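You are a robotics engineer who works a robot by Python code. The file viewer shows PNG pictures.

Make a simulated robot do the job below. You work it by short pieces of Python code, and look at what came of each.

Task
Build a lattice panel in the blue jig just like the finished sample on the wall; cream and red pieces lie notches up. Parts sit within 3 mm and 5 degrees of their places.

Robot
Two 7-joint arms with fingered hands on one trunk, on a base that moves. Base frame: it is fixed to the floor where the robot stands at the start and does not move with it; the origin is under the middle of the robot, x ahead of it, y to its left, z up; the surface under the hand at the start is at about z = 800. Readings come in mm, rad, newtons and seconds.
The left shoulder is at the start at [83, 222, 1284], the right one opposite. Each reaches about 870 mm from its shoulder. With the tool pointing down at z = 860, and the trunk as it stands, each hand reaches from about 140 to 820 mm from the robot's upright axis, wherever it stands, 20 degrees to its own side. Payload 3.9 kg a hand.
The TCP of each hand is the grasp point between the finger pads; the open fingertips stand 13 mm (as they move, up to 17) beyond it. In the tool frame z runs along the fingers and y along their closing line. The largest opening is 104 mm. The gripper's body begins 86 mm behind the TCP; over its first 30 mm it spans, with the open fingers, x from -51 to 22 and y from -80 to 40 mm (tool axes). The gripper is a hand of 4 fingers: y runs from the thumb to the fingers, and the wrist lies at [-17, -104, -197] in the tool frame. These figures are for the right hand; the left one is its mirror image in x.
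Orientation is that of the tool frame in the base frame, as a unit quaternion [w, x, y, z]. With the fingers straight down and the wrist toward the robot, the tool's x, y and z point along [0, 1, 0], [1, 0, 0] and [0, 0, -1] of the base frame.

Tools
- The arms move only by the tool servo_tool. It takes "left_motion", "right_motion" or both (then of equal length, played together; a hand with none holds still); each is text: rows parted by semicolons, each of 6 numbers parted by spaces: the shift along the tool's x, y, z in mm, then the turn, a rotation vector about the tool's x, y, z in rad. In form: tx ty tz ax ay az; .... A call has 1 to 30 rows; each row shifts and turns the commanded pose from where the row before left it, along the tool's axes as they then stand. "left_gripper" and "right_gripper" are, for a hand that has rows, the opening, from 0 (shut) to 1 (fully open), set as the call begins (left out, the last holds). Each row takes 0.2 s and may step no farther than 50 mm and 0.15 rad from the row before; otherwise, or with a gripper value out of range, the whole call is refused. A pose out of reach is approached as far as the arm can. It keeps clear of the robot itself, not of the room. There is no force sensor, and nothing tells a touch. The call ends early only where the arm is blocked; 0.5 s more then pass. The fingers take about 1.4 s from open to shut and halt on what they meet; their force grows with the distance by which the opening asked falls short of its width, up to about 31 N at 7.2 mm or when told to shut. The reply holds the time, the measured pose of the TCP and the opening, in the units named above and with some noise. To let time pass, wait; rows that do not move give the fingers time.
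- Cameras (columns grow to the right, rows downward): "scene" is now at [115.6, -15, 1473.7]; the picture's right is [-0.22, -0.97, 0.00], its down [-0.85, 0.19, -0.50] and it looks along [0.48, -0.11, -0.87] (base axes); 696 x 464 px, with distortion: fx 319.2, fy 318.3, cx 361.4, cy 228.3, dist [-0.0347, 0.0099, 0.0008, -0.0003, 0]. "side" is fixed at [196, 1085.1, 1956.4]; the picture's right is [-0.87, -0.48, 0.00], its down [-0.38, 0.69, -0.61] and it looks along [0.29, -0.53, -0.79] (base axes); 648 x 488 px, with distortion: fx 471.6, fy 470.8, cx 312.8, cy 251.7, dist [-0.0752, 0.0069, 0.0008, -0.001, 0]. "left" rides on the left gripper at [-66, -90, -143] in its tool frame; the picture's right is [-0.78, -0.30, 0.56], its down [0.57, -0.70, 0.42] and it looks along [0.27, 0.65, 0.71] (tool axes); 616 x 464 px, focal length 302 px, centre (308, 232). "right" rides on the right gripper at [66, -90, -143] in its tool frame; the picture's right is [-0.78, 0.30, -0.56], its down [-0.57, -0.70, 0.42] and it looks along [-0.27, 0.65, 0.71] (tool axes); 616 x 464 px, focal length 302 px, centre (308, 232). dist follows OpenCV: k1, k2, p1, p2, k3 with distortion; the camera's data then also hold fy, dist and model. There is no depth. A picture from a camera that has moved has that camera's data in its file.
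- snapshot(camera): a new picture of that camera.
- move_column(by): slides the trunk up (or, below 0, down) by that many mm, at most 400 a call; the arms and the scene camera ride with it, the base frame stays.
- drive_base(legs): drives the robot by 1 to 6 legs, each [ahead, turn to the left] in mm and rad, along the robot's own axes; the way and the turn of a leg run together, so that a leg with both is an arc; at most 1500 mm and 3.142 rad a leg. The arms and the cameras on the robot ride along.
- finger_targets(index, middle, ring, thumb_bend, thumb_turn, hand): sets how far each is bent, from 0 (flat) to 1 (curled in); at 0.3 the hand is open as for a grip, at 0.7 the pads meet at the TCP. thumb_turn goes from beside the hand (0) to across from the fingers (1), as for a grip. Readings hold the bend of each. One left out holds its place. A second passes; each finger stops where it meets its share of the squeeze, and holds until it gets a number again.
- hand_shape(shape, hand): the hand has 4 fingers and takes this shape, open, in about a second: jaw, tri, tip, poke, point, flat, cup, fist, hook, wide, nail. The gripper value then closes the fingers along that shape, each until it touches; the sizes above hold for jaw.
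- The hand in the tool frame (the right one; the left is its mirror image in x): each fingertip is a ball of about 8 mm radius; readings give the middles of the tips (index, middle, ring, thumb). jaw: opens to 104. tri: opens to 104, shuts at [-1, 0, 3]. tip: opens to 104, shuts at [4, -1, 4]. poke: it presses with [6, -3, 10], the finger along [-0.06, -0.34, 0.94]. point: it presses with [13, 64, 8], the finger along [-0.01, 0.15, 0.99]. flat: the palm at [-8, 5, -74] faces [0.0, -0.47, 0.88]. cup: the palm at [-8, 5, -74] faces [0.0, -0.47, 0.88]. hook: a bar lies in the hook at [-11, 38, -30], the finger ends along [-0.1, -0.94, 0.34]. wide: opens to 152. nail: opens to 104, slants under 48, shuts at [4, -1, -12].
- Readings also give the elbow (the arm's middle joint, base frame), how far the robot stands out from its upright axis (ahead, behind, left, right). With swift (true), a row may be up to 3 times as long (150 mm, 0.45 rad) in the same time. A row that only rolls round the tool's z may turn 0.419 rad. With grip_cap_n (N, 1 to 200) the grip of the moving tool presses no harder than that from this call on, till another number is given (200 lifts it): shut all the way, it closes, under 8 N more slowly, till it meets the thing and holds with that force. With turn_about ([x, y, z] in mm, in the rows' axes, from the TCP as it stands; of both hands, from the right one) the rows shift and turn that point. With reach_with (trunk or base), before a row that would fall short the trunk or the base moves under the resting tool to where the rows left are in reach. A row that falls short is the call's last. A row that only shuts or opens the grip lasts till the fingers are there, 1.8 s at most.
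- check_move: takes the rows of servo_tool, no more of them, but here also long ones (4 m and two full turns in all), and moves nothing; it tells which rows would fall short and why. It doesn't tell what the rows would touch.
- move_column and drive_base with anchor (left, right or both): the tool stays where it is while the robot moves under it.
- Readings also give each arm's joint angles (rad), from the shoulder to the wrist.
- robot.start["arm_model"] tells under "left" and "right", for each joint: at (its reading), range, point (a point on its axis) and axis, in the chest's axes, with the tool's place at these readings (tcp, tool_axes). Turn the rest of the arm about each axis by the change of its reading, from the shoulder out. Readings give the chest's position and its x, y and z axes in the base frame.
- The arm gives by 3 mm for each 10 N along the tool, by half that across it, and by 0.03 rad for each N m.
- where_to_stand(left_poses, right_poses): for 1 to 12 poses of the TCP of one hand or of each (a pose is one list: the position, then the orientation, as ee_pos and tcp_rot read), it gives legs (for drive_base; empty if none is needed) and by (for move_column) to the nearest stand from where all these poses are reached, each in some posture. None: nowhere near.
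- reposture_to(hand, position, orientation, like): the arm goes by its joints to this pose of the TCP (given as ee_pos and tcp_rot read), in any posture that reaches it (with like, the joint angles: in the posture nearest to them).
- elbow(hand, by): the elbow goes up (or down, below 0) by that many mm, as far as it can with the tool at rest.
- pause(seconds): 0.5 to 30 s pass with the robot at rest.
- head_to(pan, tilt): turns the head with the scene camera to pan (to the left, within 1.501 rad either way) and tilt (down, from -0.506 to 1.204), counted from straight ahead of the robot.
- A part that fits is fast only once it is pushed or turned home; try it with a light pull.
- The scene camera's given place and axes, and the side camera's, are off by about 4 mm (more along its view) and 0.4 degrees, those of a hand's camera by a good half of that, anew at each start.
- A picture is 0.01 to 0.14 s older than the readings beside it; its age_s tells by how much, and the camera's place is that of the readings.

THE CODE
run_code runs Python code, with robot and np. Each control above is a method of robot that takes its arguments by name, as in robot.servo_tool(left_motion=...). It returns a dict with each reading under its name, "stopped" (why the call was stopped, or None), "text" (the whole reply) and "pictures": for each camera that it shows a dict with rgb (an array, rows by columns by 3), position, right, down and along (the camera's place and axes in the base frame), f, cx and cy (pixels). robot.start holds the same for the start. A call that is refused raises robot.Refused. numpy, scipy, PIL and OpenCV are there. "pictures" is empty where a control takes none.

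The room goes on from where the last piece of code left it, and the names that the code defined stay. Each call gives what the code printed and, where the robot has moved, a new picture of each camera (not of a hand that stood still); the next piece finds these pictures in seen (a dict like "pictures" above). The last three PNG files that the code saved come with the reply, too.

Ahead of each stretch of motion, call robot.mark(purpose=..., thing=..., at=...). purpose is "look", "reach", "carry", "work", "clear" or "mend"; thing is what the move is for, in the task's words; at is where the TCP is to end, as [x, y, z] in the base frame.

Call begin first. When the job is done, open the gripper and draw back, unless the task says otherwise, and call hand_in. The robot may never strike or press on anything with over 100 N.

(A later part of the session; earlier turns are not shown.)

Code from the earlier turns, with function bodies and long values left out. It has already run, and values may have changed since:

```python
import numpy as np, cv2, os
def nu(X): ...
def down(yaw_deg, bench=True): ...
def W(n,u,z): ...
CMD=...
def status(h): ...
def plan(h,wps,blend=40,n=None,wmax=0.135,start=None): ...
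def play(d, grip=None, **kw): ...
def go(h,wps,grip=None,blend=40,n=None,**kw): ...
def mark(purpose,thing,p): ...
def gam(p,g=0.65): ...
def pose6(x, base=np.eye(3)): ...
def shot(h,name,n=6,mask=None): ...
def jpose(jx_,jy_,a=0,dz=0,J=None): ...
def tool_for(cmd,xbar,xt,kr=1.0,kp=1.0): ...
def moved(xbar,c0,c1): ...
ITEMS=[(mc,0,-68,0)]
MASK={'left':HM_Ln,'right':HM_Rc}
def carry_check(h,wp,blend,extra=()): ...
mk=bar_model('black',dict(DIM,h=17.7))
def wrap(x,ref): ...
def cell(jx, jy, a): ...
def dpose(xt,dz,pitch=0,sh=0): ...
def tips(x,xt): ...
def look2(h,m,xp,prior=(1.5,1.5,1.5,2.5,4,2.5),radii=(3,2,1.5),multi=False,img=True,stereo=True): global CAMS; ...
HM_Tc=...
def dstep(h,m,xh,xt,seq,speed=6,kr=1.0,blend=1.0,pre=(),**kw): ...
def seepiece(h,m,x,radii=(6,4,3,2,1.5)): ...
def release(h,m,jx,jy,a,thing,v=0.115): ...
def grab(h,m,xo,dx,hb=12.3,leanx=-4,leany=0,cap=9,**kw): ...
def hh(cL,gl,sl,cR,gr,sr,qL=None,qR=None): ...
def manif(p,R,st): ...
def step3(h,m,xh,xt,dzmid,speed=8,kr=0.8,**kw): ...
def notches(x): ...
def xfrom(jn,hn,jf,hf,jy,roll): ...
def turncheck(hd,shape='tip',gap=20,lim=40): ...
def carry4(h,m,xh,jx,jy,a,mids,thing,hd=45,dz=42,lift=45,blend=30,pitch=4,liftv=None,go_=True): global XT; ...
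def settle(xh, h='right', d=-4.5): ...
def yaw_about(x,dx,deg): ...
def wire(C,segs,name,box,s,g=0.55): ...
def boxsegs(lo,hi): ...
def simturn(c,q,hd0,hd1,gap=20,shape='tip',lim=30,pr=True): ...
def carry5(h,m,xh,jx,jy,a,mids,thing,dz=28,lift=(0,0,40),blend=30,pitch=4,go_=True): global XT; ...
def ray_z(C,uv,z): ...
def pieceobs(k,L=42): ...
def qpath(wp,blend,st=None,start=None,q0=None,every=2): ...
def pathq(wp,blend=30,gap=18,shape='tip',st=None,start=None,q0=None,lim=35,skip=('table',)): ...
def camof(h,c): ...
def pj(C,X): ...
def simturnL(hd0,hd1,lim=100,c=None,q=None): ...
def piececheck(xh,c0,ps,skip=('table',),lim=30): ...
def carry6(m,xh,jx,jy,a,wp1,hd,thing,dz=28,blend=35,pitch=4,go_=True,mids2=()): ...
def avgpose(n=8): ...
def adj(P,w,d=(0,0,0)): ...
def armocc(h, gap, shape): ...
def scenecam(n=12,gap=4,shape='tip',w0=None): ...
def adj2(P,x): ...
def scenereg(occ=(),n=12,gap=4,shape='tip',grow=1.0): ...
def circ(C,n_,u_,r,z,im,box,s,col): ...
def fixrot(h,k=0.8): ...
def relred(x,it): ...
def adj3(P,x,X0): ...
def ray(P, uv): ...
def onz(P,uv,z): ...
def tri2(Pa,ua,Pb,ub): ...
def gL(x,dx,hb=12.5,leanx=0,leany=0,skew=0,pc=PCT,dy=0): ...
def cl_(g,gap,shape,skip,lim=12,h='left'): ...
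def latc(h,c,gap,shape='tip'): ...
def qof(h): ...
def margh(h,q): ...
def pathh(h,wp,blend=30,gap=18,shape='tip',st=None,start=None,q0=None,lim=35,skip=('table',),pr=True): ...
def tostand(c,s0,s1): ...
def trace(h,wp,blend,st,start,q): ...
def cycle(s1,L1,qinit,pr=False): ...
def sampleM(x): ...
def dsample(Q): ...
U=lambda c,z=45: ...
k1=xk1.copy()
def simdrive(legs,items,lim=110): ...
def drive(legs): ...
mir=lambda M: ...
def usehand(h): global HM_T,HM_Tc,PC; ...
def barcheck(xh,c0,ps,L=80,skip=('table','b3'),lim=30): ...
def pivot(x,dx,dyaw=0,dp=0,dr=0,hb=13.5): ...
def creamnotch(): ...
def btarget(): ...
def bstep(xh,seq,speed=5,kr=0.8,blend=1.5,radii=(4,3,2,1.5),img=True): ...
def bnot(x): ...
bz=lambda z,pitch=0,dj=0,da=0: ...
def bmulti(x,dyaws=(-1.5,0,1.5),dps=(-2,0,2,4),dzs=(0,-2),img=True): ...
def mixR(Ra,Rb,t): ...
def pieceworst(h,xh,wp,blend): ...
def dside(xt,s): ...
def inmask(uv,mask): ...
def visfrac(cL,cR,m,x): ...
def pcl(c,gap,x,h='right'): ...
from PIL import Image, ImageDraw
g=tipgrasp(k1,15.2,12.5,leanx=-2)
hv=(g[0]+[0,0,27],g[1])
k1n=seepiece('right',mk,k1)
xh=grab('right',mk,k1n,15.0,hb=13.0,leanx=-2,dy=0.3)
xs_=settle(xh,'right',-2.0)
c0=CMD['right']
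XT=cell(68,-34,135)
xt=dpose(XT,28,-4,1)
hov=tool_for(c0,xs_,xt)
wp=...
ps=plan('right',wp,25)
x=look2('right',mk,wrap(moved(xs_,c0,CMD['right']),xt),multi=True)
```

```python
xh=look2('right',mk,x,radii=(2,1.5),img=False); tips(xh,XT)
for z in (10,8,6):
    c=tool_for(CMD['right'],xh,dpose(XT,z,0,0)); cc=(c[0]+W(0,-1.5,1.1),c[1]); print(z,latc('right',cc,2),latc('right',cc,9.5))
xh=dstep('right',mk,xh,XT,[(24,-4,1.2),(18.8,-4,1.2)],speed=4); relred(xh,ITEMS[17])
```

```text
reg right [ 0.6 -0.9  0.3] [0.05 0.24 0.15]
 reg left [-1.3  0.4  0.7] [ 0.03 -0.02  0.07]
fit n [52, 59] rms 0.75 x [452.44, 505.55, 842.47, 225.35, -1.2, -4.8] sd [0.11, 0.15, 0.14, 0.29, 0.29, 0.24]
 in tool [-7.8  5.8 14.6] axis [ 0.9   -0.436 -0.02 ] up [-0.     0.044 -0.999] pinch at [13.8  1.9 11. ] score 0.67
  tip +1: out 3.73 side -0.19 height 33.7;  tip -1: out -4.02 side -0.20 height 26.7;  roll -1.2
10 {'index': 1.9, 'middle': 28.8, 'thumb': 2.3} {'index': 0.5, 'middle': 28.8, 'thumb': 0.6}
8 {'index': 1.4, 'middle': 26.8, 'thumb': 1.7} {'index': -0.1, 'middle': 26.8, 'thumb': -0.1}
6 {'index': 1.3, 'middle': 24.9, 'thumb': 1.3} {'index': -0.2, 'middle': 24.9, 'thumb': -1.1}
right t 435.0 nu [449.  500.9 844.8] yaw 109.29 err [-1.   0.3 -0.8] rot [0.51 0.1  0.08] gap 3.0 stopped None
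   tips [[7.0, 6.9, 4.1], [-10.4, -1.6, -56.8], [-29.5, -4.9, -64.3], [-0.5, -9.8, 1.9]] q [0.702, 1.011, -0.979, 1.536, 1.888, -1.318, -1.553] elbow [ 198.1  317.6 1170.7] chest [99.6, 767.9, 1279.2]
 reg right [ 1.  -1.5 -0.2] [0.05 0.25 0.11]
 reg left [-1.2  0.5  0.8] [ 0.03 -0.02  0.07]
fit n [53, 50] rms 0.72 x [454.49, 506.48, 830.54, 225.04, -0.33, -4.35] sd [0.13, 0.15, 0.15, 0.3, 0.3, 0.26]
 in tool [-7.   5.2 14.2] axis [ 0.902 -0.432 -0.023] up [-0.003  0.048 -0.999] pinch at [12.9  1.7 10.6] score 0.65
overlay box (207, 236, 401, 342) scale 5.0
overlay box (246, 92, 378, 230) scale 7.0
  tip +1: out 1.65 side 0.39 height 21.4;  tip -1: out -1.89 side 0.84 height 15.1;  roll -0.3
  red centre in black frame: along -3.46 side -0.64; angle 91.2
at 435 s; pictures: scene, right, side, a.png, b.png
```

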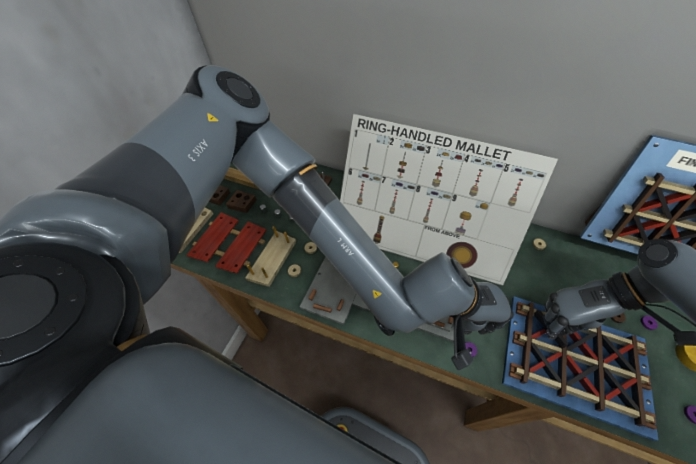

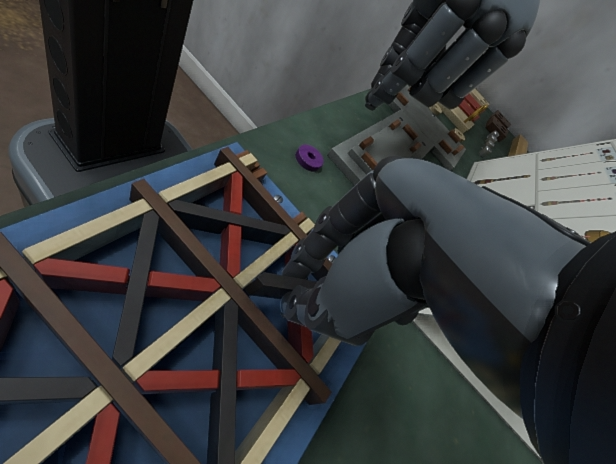

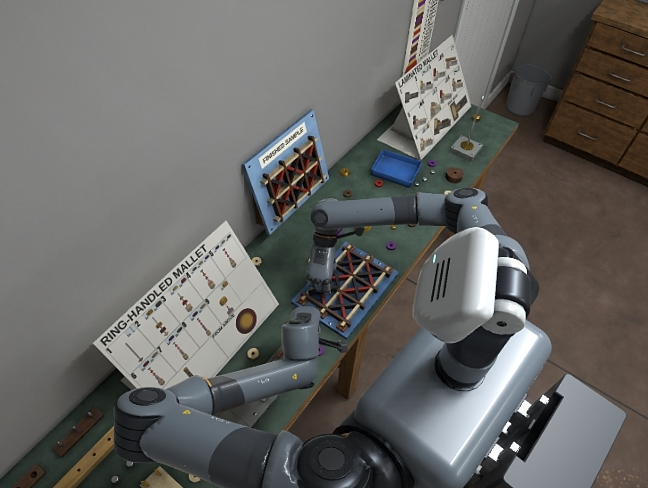

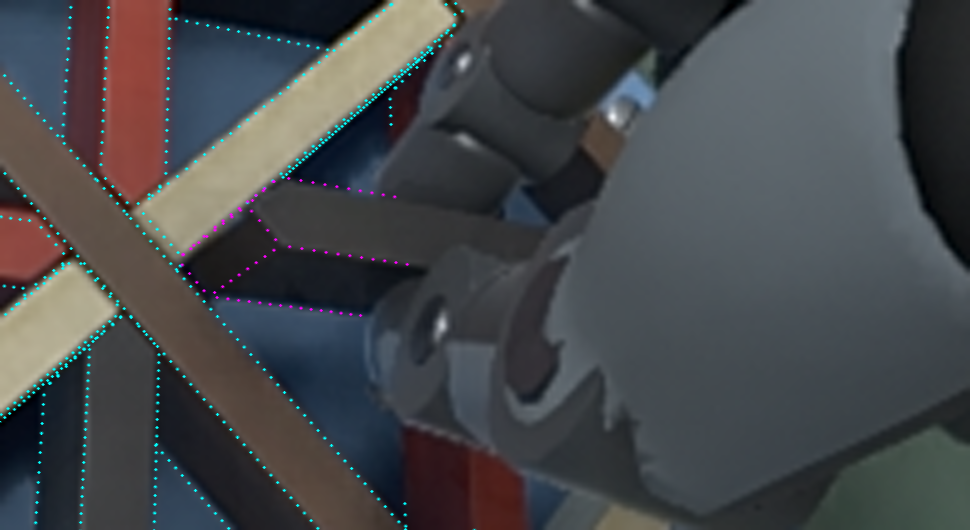

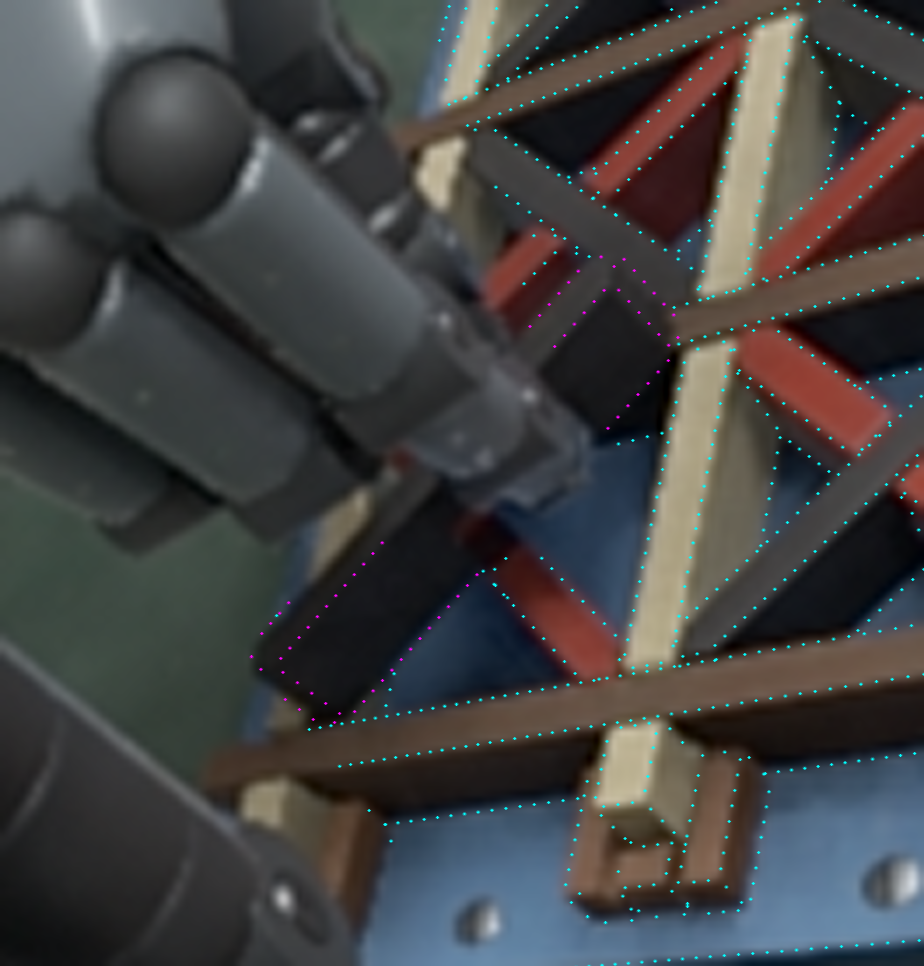

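```python
xh=dstep('right',mk,xh,dside(XT,0.1),[(18.8,-4,-0.2),(17.6,-2.4,-0.2)],speed=2.5); tips(xh,XT); relred(xh,ITEMS[17])
```

```text
right t 435.9 nu [450.  501.9 844.9] yaw 109.53 err [-0.6 -0.1  0.2] rot [ 0.01 -0.06 -0.03] gap 3.0 stopped None
   tips [[7.0, 6.9, 4.1], [-10.4, -1.6, -56.8], [-29.5, -4.9, -64.3], [0.6, -11.2, 2.9]] q [0.682, 1.025, -0.969, 1.562, 1.883, -1.29, -1.573] elbow [ 193.4  312.9 1173.5] chest [99.2, 767.6, 1279.2]
 reg right [ 0.4 -1.7 -0.4] [0.05 0.29 0.19]
 reg left [-1.4  0.5  0.9] [ 0.03 -0.02  0.07]
fit n [54, 49] rms 0.72 x [454.65, 507.65, 829.72, 224.75, 0.2, -2.78] sd [0.11, 0.14, 0.14, 0.27, 0.29, 0.24]
 in tool [-7.   5.3 14.6] axis [ 0.905 -0.424 -0.027] up [-0.01   0.043 -0.999] pinch at [12.9  1.9 10.9] score 0.68
overlay box (207, 236, 401, 343) scale 5.0
overlay box (245, 95, 378, 231) scale 7.0
  tip +1: out 0.77 side -0.63 height 19.4;  tip -1: out -0.88 side 0.25 height 15.4;  roll 0.2
  tip +1: out 0.77 side -0.53 height 19.4;  tip -1: out -0.88 side 0.35 height 15.4;  roll 0.2
  red centre in black frame: along -1.99 side -0.10; angle 90.9
at 436 s; pictures: scene, side, a.png, b.png
```

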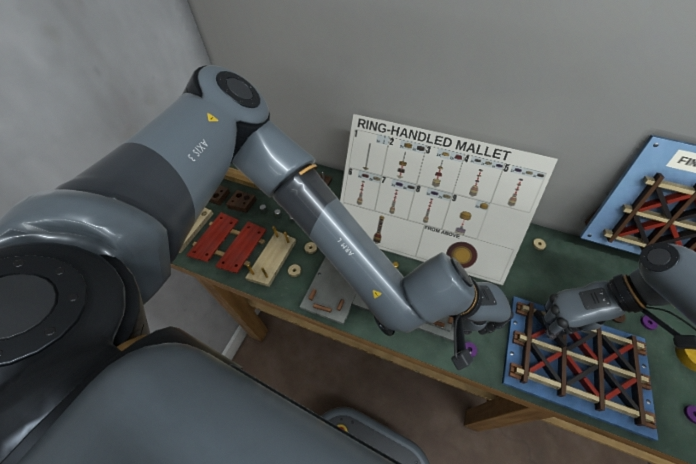

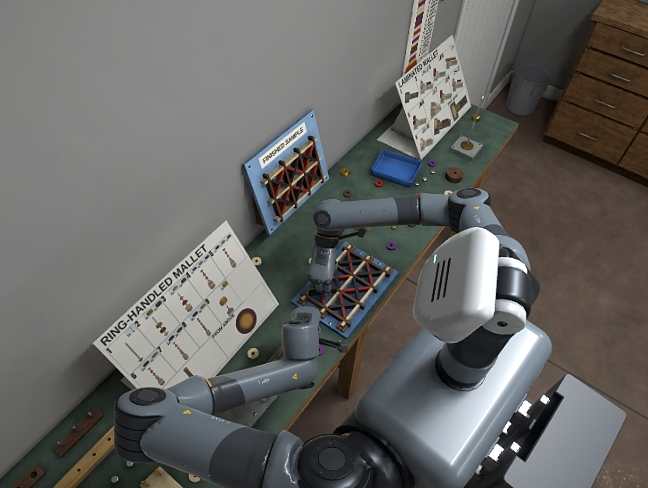

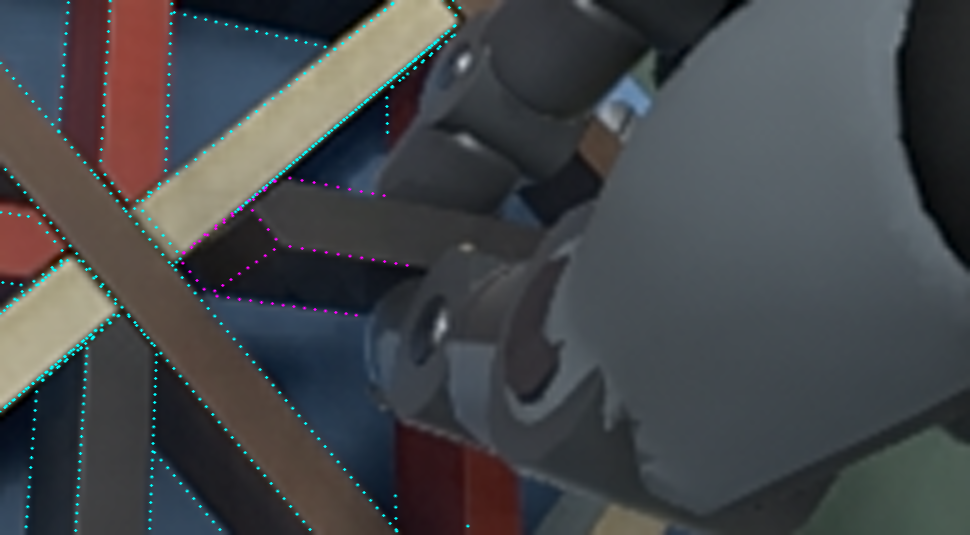

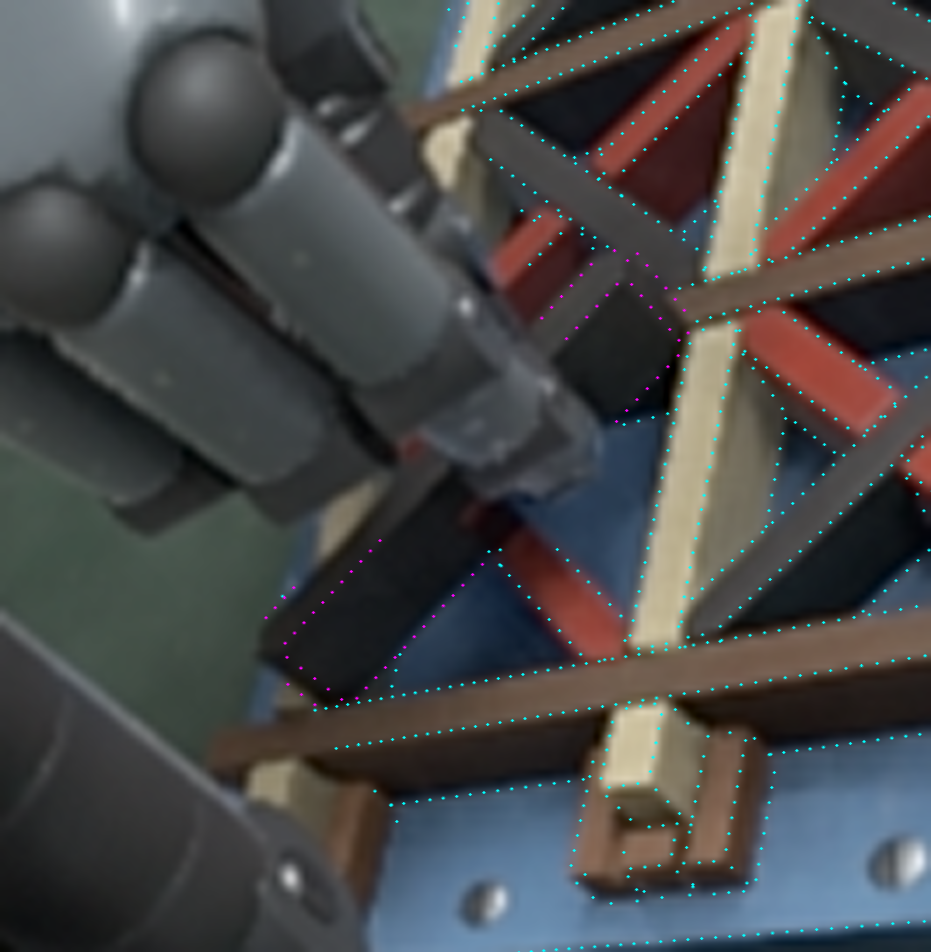

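```python
xh=dstep('right',mk,xh,XT,[(17.8,-2.6,-0.35),(14.5,-0.3,-0.3),(10.6,0,-0.15)],speed=2); relred(xh,ITEMS[17])
```

```text
right t 437.5 nu [449.8 501.1 838.6] yaw 110.24 err [-1.2 -0.9  1.1] rot [ 0.12 -0.08  0.01] gap 3.0 stopped None
   tips [[7.0, 6.9, 4.1], [-10.4, -1.6, -56.8], [-29.5, -4.9, -64.3], [0.6, -11.2, 2.9]] q [0.672, 1.026, -0.974, 1.543, 1.913, -1.264, -1.642] elbow [ 194.1  314.8 1172.3] chest [97.8, 769.2, 1279.4]
 reg right [ 0.6 -1.2  0. ] [0.08 0.29 0.11]
 reg left [-1.3  0.5  0.8] [ 0.03 -0.02  0.07]
fit n [39, 42] rms 0.72 x [454.62, 507.05, 823.65, 225.14, 0.14, 0.1] sd [0.15, 0.17, 0.17, 0.38, 0.39, 0.34]
 in tool [-5.8  4.5 14.5] axis [ 0.907 -0.42  -0.022] up [-0.004  0.045 -0.999] pinch at [11.4  1.8 10.8] score 0.61
overlay box (205, 235, 400, 343) scale 5.0
overlay box (249, 98, 382, 232) scale 7.0
  tip +1: out 1.27 side 0.16 height 11.3;  tip -1: out -1.27 side 0.46 height 11.4;  roll 0.1
  red centre in black frame: along -1.57 side -0.45; angle 91.3
at 437 s; pictures: scene, right, side, a.png, b.png
```

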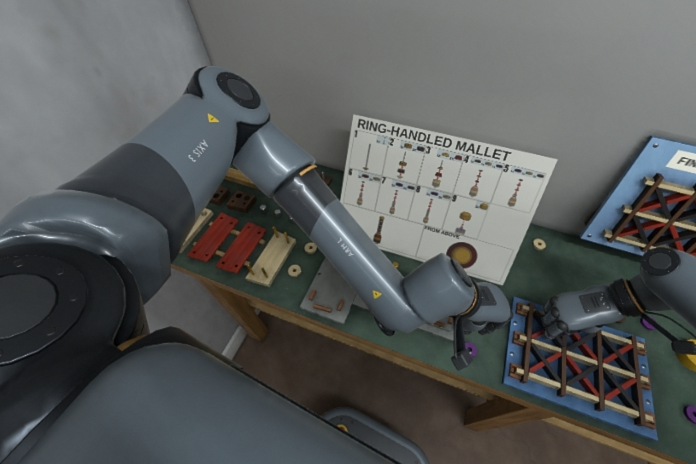

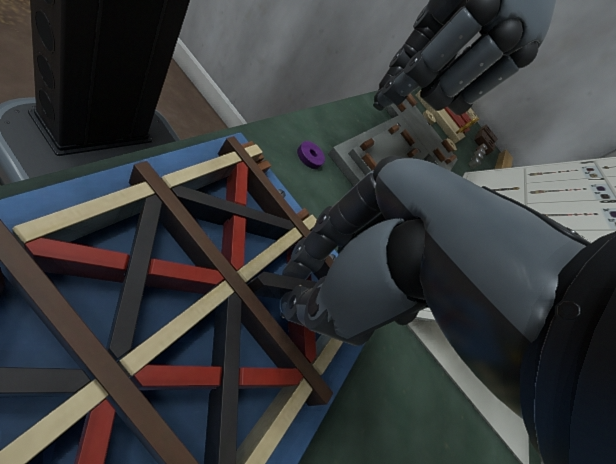

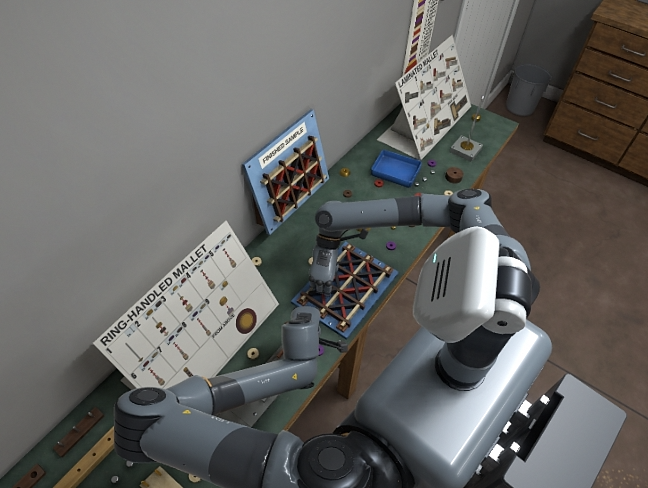

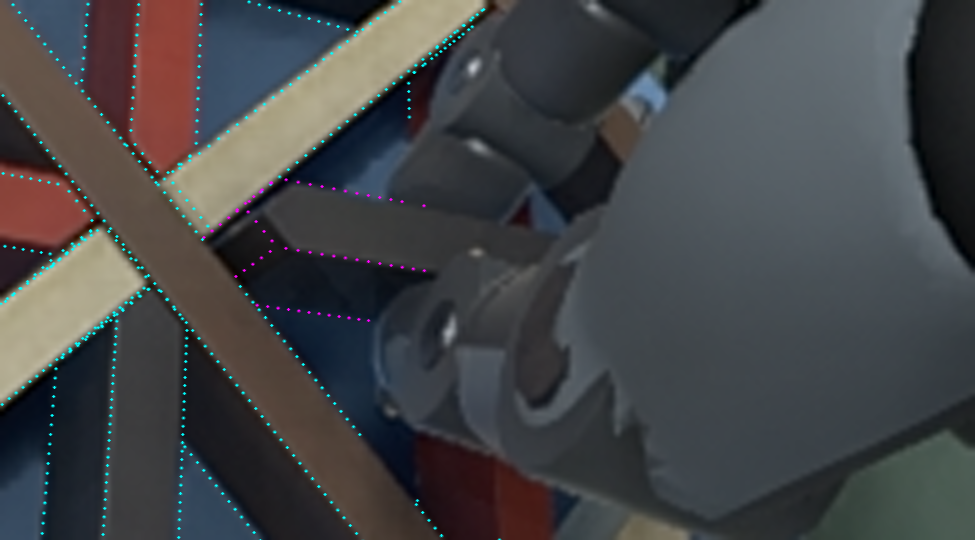

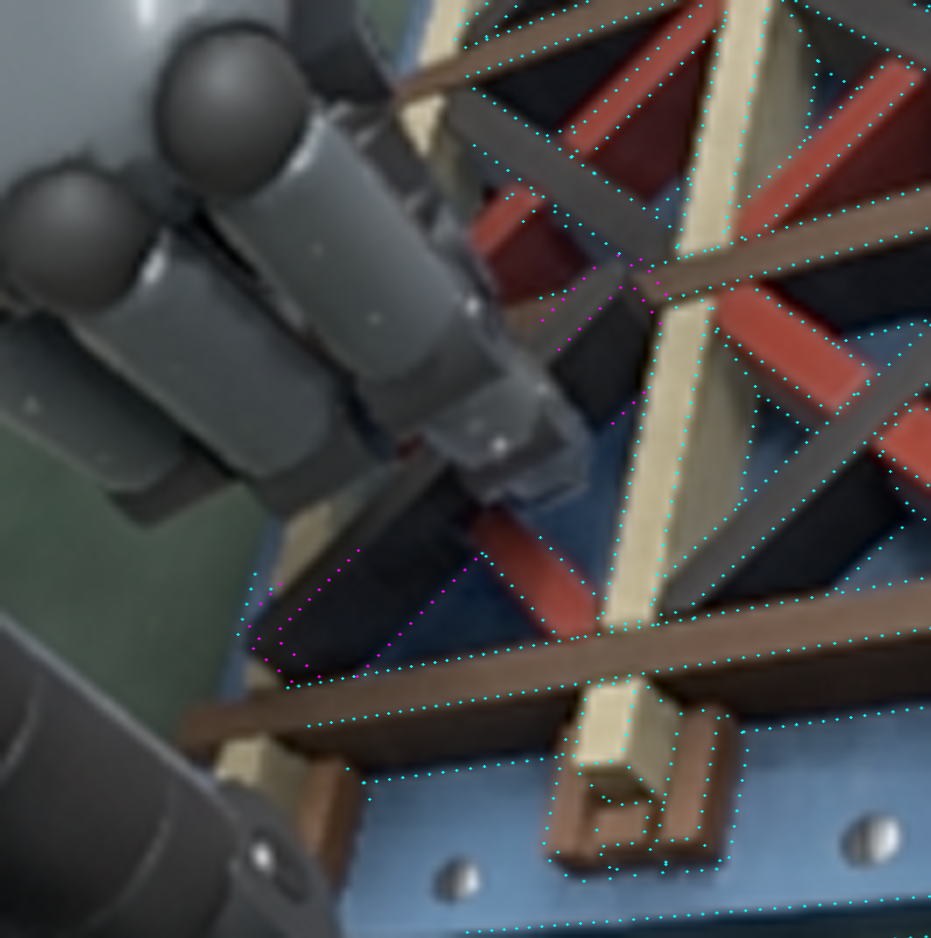

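```python
c0=CMD['right']; p,R=pose6(XT); d=R@[0,-0.3,0]
xg=xh.copy(); a=np.radians(xg[3]); xg[0]-=1.3*np.cos(a); xg[1]-=1.3*np.sin(a)
c1=(c0[0]+d+[0,0,-4.6],c0[1]); go('right',[(c0[0]+d+[0,0,-1],c0[1],1.5),(c1[0],c1[1],1.5)],blend=0.5)
xh=look2('right',mk,wrap(moved(xg,c0,c1),XT),prior=(0.7,0.7,1.5,1.5,3,2.5)); tips(xh,XT); relred(xh,ITEMS[17])
```

```text
right t 438.7 nu [450.4 502.6 833.6] yaw 110.24 err [-0.4  0.4  0.7] rot [ 0.12 -0.08  0.01] gap 1.9 stopped None
   tips [[7.2, 7.4, 4.2], [-10.4, -1.6, -56.8], [-29.5, -4.9, -64.3], [0.4, -10.3, 3.0]] q [0.668, 1.016, -0.977, 1.531, 1.908, -1.26, -1.648] elbow [ 192.2  318.  1167.3] chest [97.8, 769.1, 1279.4]
 reg right [ 0.7 -1.7  0.1] [0.06 0.27 0.15]
 reg left [-1.3  0.5  0.7] [ 0.03 -0.02  0.07]
fit n [32, 26] rms 0.67 x [456.1, 508.78, 819.15, 224.66, 2.21, 3.97] sd [0.17, 0.21, 0.19, 0.4, 0.56, 0.35]
 in tool [-7.5  5.2 14. ] axis [ 0.908 -0.415  0.046] up [ 0.074  0.051 -0.996] pinch at [12.5  2.1 11.1] score 0.60
overlay box (206, 236, 404, 342) scale 5.0
overlay box (249, 104, 384, 234) scale 7.0
  tip +1: out -1.10 side -0.36 height 4.0;  tip -1: out 0.89 side 0.65 height 9.7;  roll 2.2
  red centre in black frame: along 1.15 side -0.51; angle 90.8
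at 439 s; pictures: scene, right, side, a.png, b.png
```

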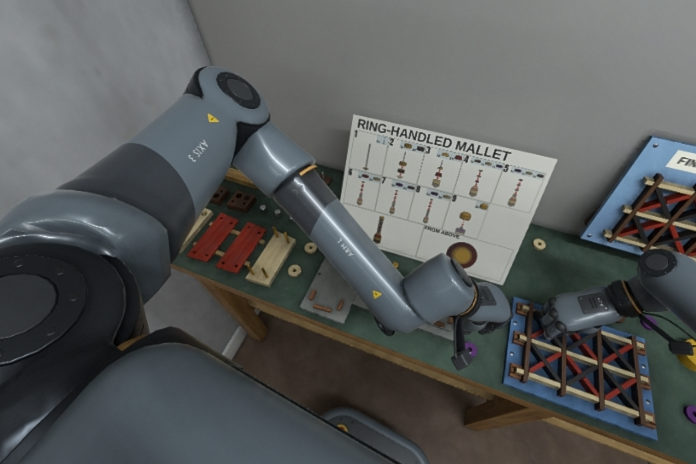

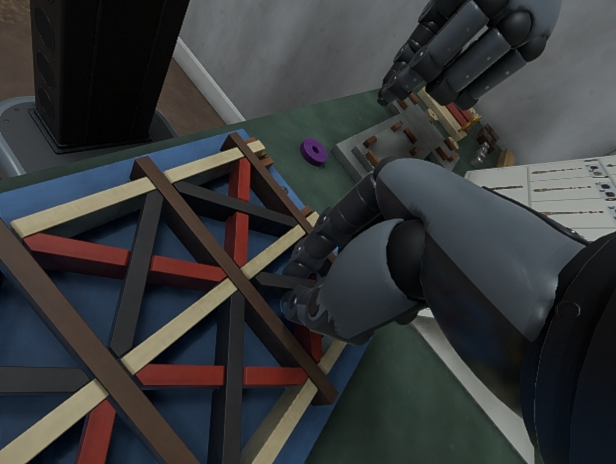

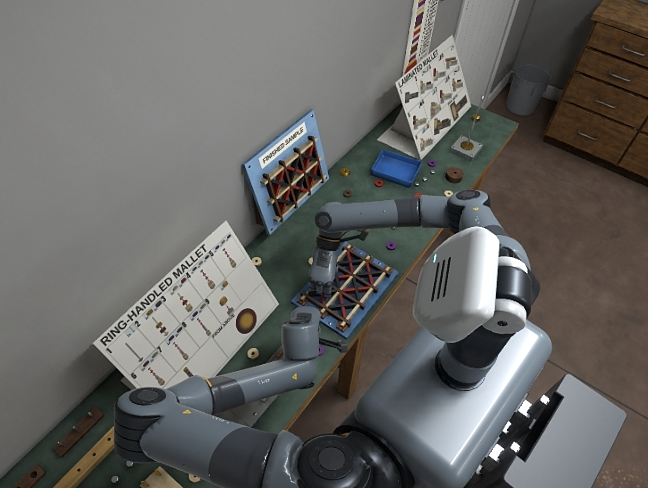

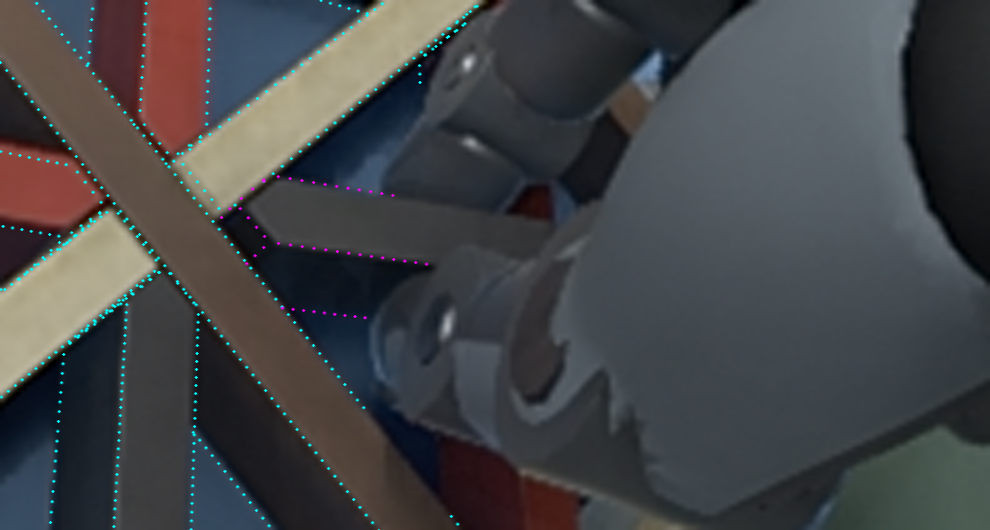

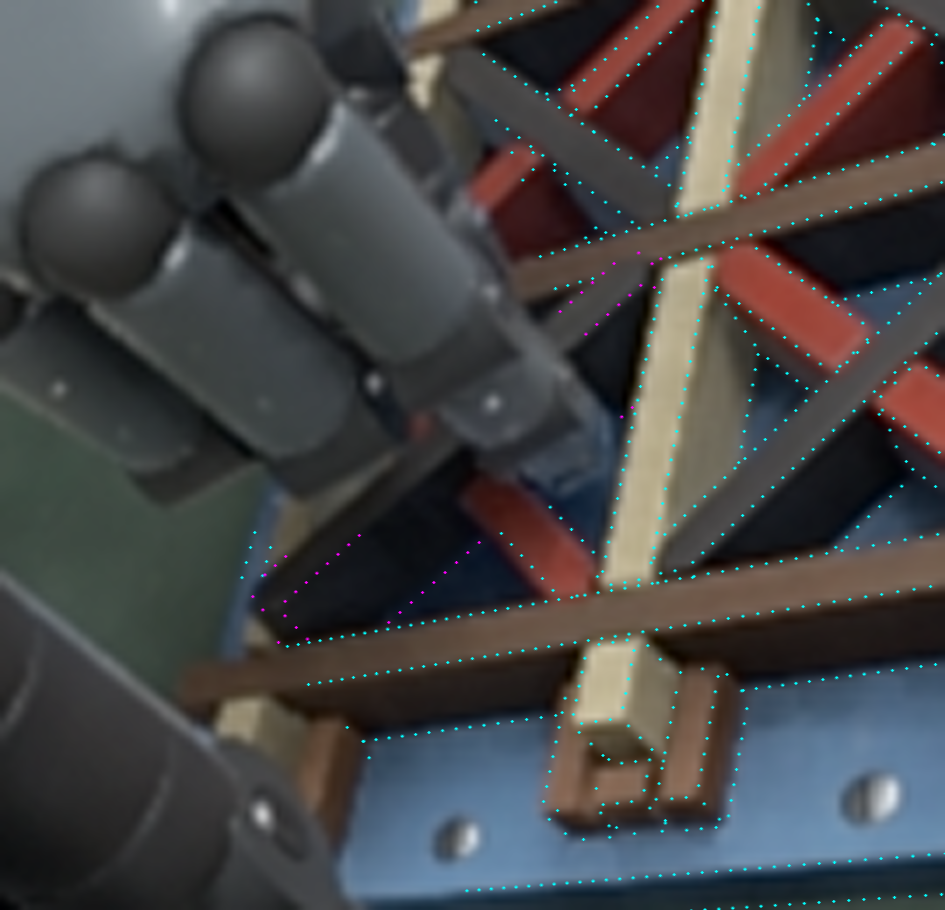

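```python
x=release('right',mk,68,-34,135,'black piece',v=0.105)
```

```text
right t 440.0 nu [450.7 502.8 833.6] yaw 110.24 err [-0.1  0.6  0.7] rot [ 0.12 -0.08  0.01] gap 8.7 stopped None
   tips [[7.8, 12.0, 5.6], [-10.1, -2.2, -52.4], [-29.9, -5.8, -59.5], [-0.2, -13.7, 2.9]] q [0.67, 1.016, -0.977, 1.529, 1.906, -1.26, -1.648] elbow [ 192.2  318.  1167.3] chest [97.9, 769.2, 1279.4]
 reg right [ 0.7 -1.4 -0. ] [0.07 0.23 0.2 ]
 reg left [-1.2  0.5  0.7] [ 0.03 -0.01  0.07]
fit n [41, 33] rms 0.64 x [454.76, 507.21, 812.17, 224.52, 0.01, -0.49] sd [0.15, 0.18, 0.1, 0.18, 0.52, 0.21]
 in tool [-5.4  3.6 20.7] axis [ 0.911 -0.41  -0.031] up [-0.013  0.048 -0.999] pinch at [11.   1.4 17. ] score 0.81
overlay box (199, 239, 393, 347) scale 5.0
overlay box (255, 105, 387, 237) scale 7.0
  tip +1: out 1.05 side -0.32 height 0.2;  tip -1: out -1.06 side 0.89 height -0.5;  roll 0.0
at 440 s; pictures: scene, right, side, a.png, b.png
```

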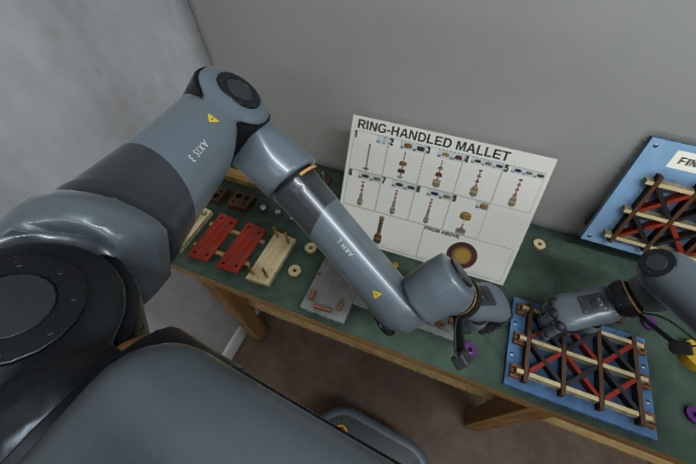

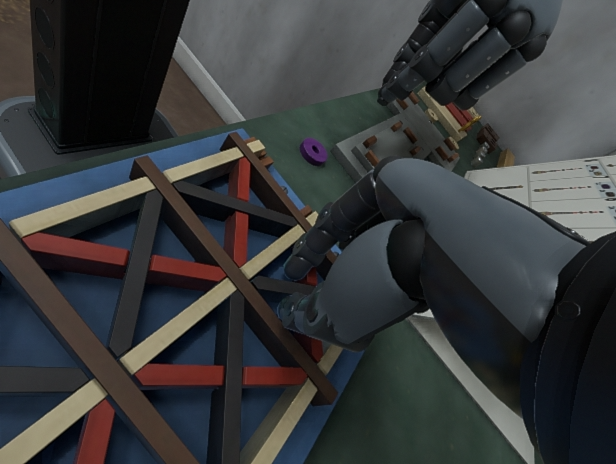

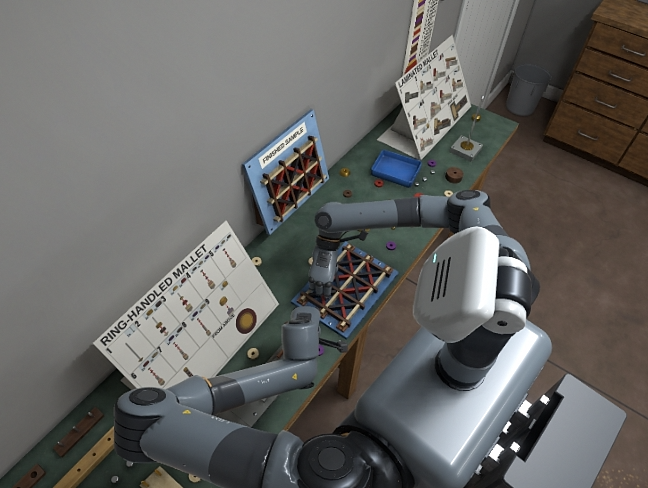

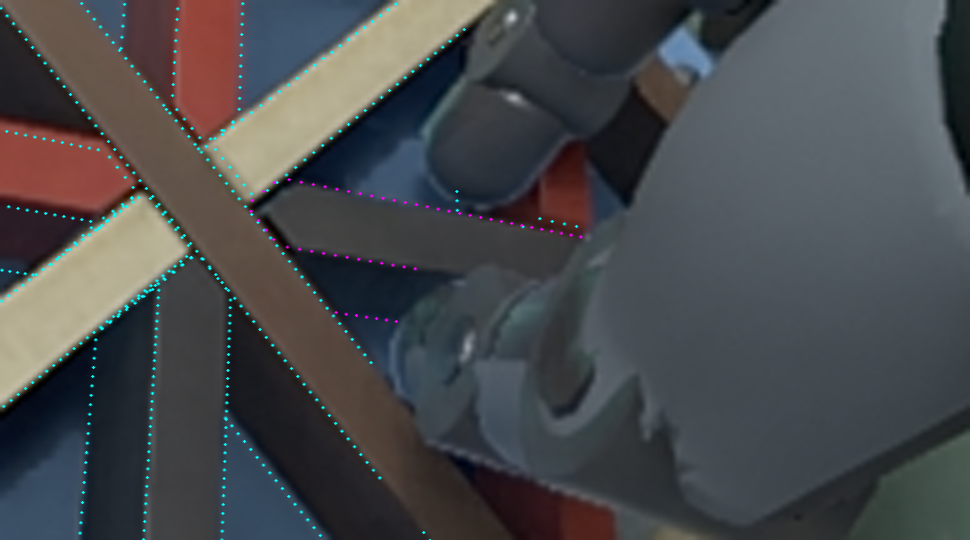

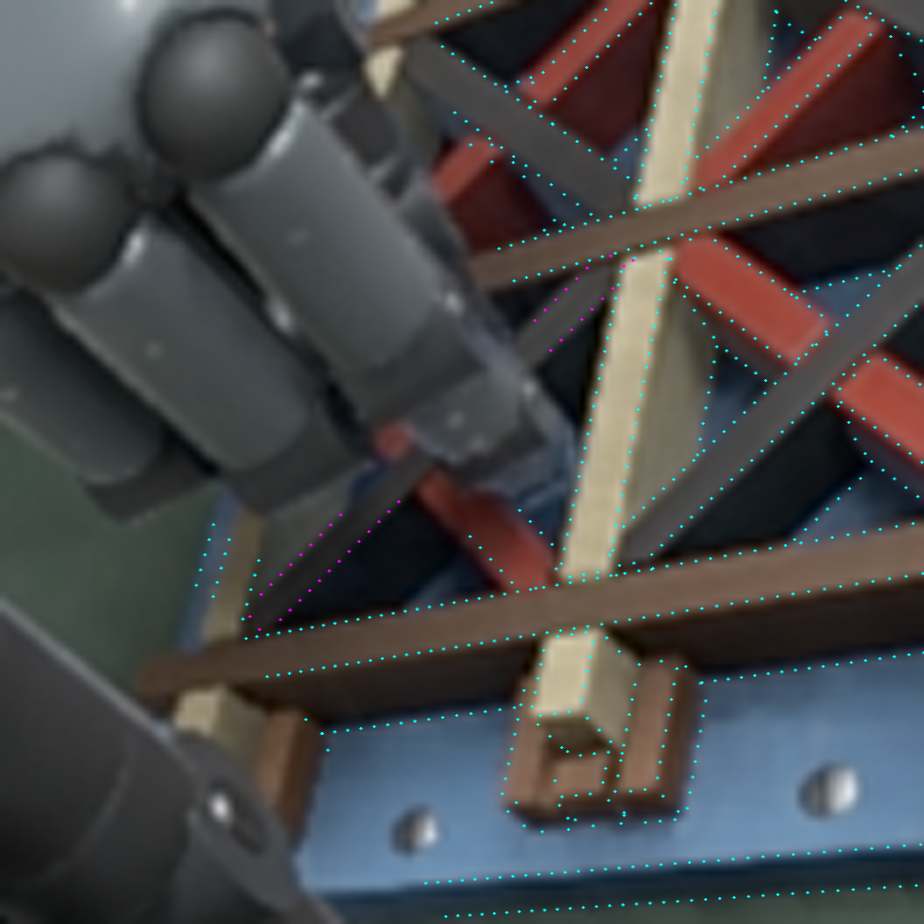

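```python
ITEMS.append((mk,68.2,-34.1,135.0)); print(len(ITEMS))
c0=CMD['right']; cl0=CMD['left']
FR=(W(400,320,935),down(70)); FL=(W(385,690,930),down(-60))
wpR=[(c0[0]+[0,0,38],c0[1],15),(W(430,430,915),mixR(c0[1],FR[1],0.4),40),(FR[0],FR[1],40)]
wpL=[(FL[0],FL[1],15)]
pathh('right',wpR,blend=25,gap=104,lim=60); pathh('left',wpL,gap=104,lim=60)
pR=plan('right',wpR,25); print([(nu(c[0]).round().tolist(),latc('right',c,104)) for c in pR[2:5]])
print(carry_check('right',wpR,25),carry_check('left',wpL,10),hh(FL,104,'tip',FR,104,'tip'))
for h,c in(('right',FR),('left',FL)):
    C=camof(h,c); print(h,[pj(C,pose6(jpose(a,b,0,0))[0]).round() for a,b in((-115,-84),(-115,84),(115,84),(115,-84))])
```

```text
19
   9 rows q [ 0.38  1.65 -0.74  1.73  2.3  -0.98 -1.44] marg 0.56 dq 0.12 e 0.3 |q6|min 0.98 elbow [  72.  257. 1296.] {}
   4 rows q [ 1.41  0.87 -1.96  2.24  0.32 -0.69  1.38] marg 0.27 dq 0.05 e 0.2 |q6|min 0.69 elbow [ 374. 1098. 1286.] {}
[([449.0, 495.0, 874.0], {'index': 33.2, 'middle': 65.0, 'thumb': 29.9}), ([440.0, 466.0, 893.0], {'index': 52.4, 'middle': 84.4, 'thumb': 49.3}), ([431.0, 435.0, 911.0], {'index': 69.7, 'middle': 99, 'thumb': 68.1})]
9 every row is in reach
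4 every row is in reach
True True (241.0, 'index', 'index')
right [array([324., 340.]), array([151., 311.]), array([208., 119.]), array([323., 175.])]
left [array([318.,  92.]), array([428.,  40.]), array([436., 188.]), array([297., 217.])]
at 440 s; pictures: scene, side
```

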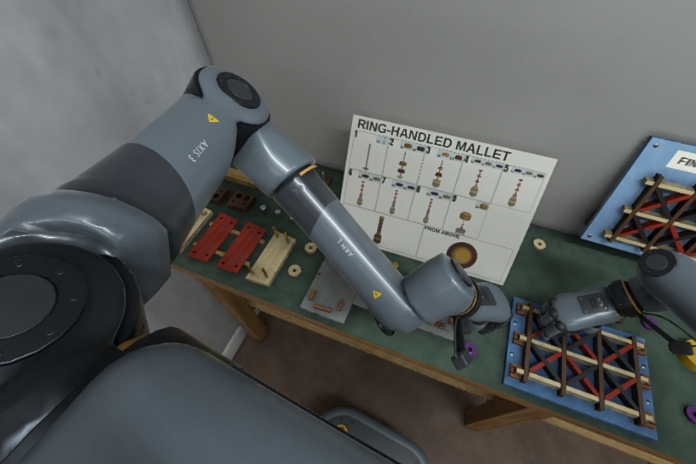

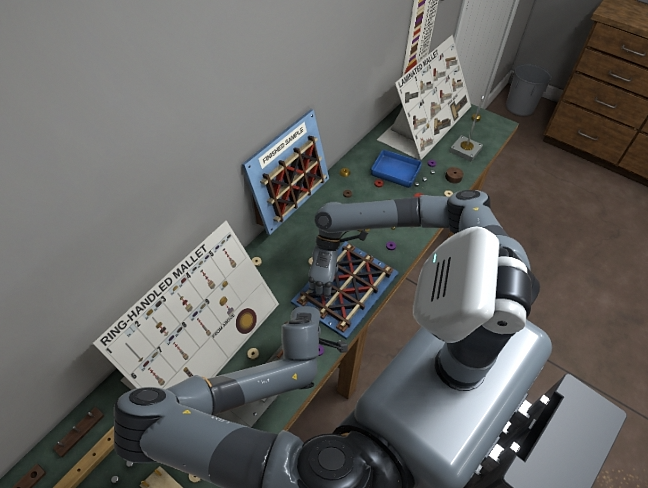

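```python
FR=(W(395,290,940),down(70)); wpR=[(c0[0]+[0,0,38],c0[1],15),(W(430,430,915),mixR(c0[1],FR[1],0.4),40),(FR[0],FR[1],40)]
pathh('right',wpR,blend=25,gap=104,lim=60); assert carry_check('right',wpR,25)
pR=plan('right',wpR,25); mark('clear','black piece',FR[0])
play({'right':pR[:3]})
pL=plan('left',wpL,10,n=len(pR)-3)
play({'right':pR[3:],'left':pL},{'right':1.0,'left':1.0}); status('right'); status('left')
A=shot('right','finR',mask=[]); B=shot('left','finL',mask=[])
Image.fromarray(gam(A,0.7)).crop((100,60,400,360)).resize((1050,1050),Image.BICUBIC).save('a.png')
Image.fromarray(gam(B,0.7)).crop((250,0,490,240)).resize((1080,1080),Image.BICUBIC).save('b.png')
```

```text
9 rows q [ 0.37  1.65 -0.73  1.65  2.35 -1.05 -1.52] marg 0.51 dq 0.13 e 0.1 |q6|min 1.05 elbow [  71.  257. 1298.] {}
9 every row is in reach
right t 443.4 nu [395.2 288.3 938.6] yaw 70.19 err [ 0.2 -1.7 -1.4] rot [0.47 0.   0.19] gap 101.9 stopped None
   tips [[11.7, 54.9, 3.9], [-11.4, -3.2, -45.9], [-30.5, -6.9, -54.3], [0.2, -60.6, 1.2]] q [0.38, 1.653, -0.745, 1.635, 2.365, -1.056, -1.536] elbow [  73.4  258.8 1295.6] chest [98.7, 768.7, 1279.0]
left t 443.4 nu [384.7 689.3 929.5] yaw -60.14 err [-0.3 -0.7 -0.5] rot [ 0.09  0.13 -0.14] gap 101.7 stopped None
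   tips [[-11.5, 53.3, 3.8], [11.7, -3.8, -46.1], [30.9, -7.2, -53.7], [-0.3, -60.4, 1.7]] q [1.408, 0.871, -1.953, 2.246, 0.325, -0.698, 1.365] elbow [ 376.4 1099.  1285. ] chest [98.7, 768.7, 1279.0]
at 443 s; pictures: scene, right, left, side, a.png, b.png
```

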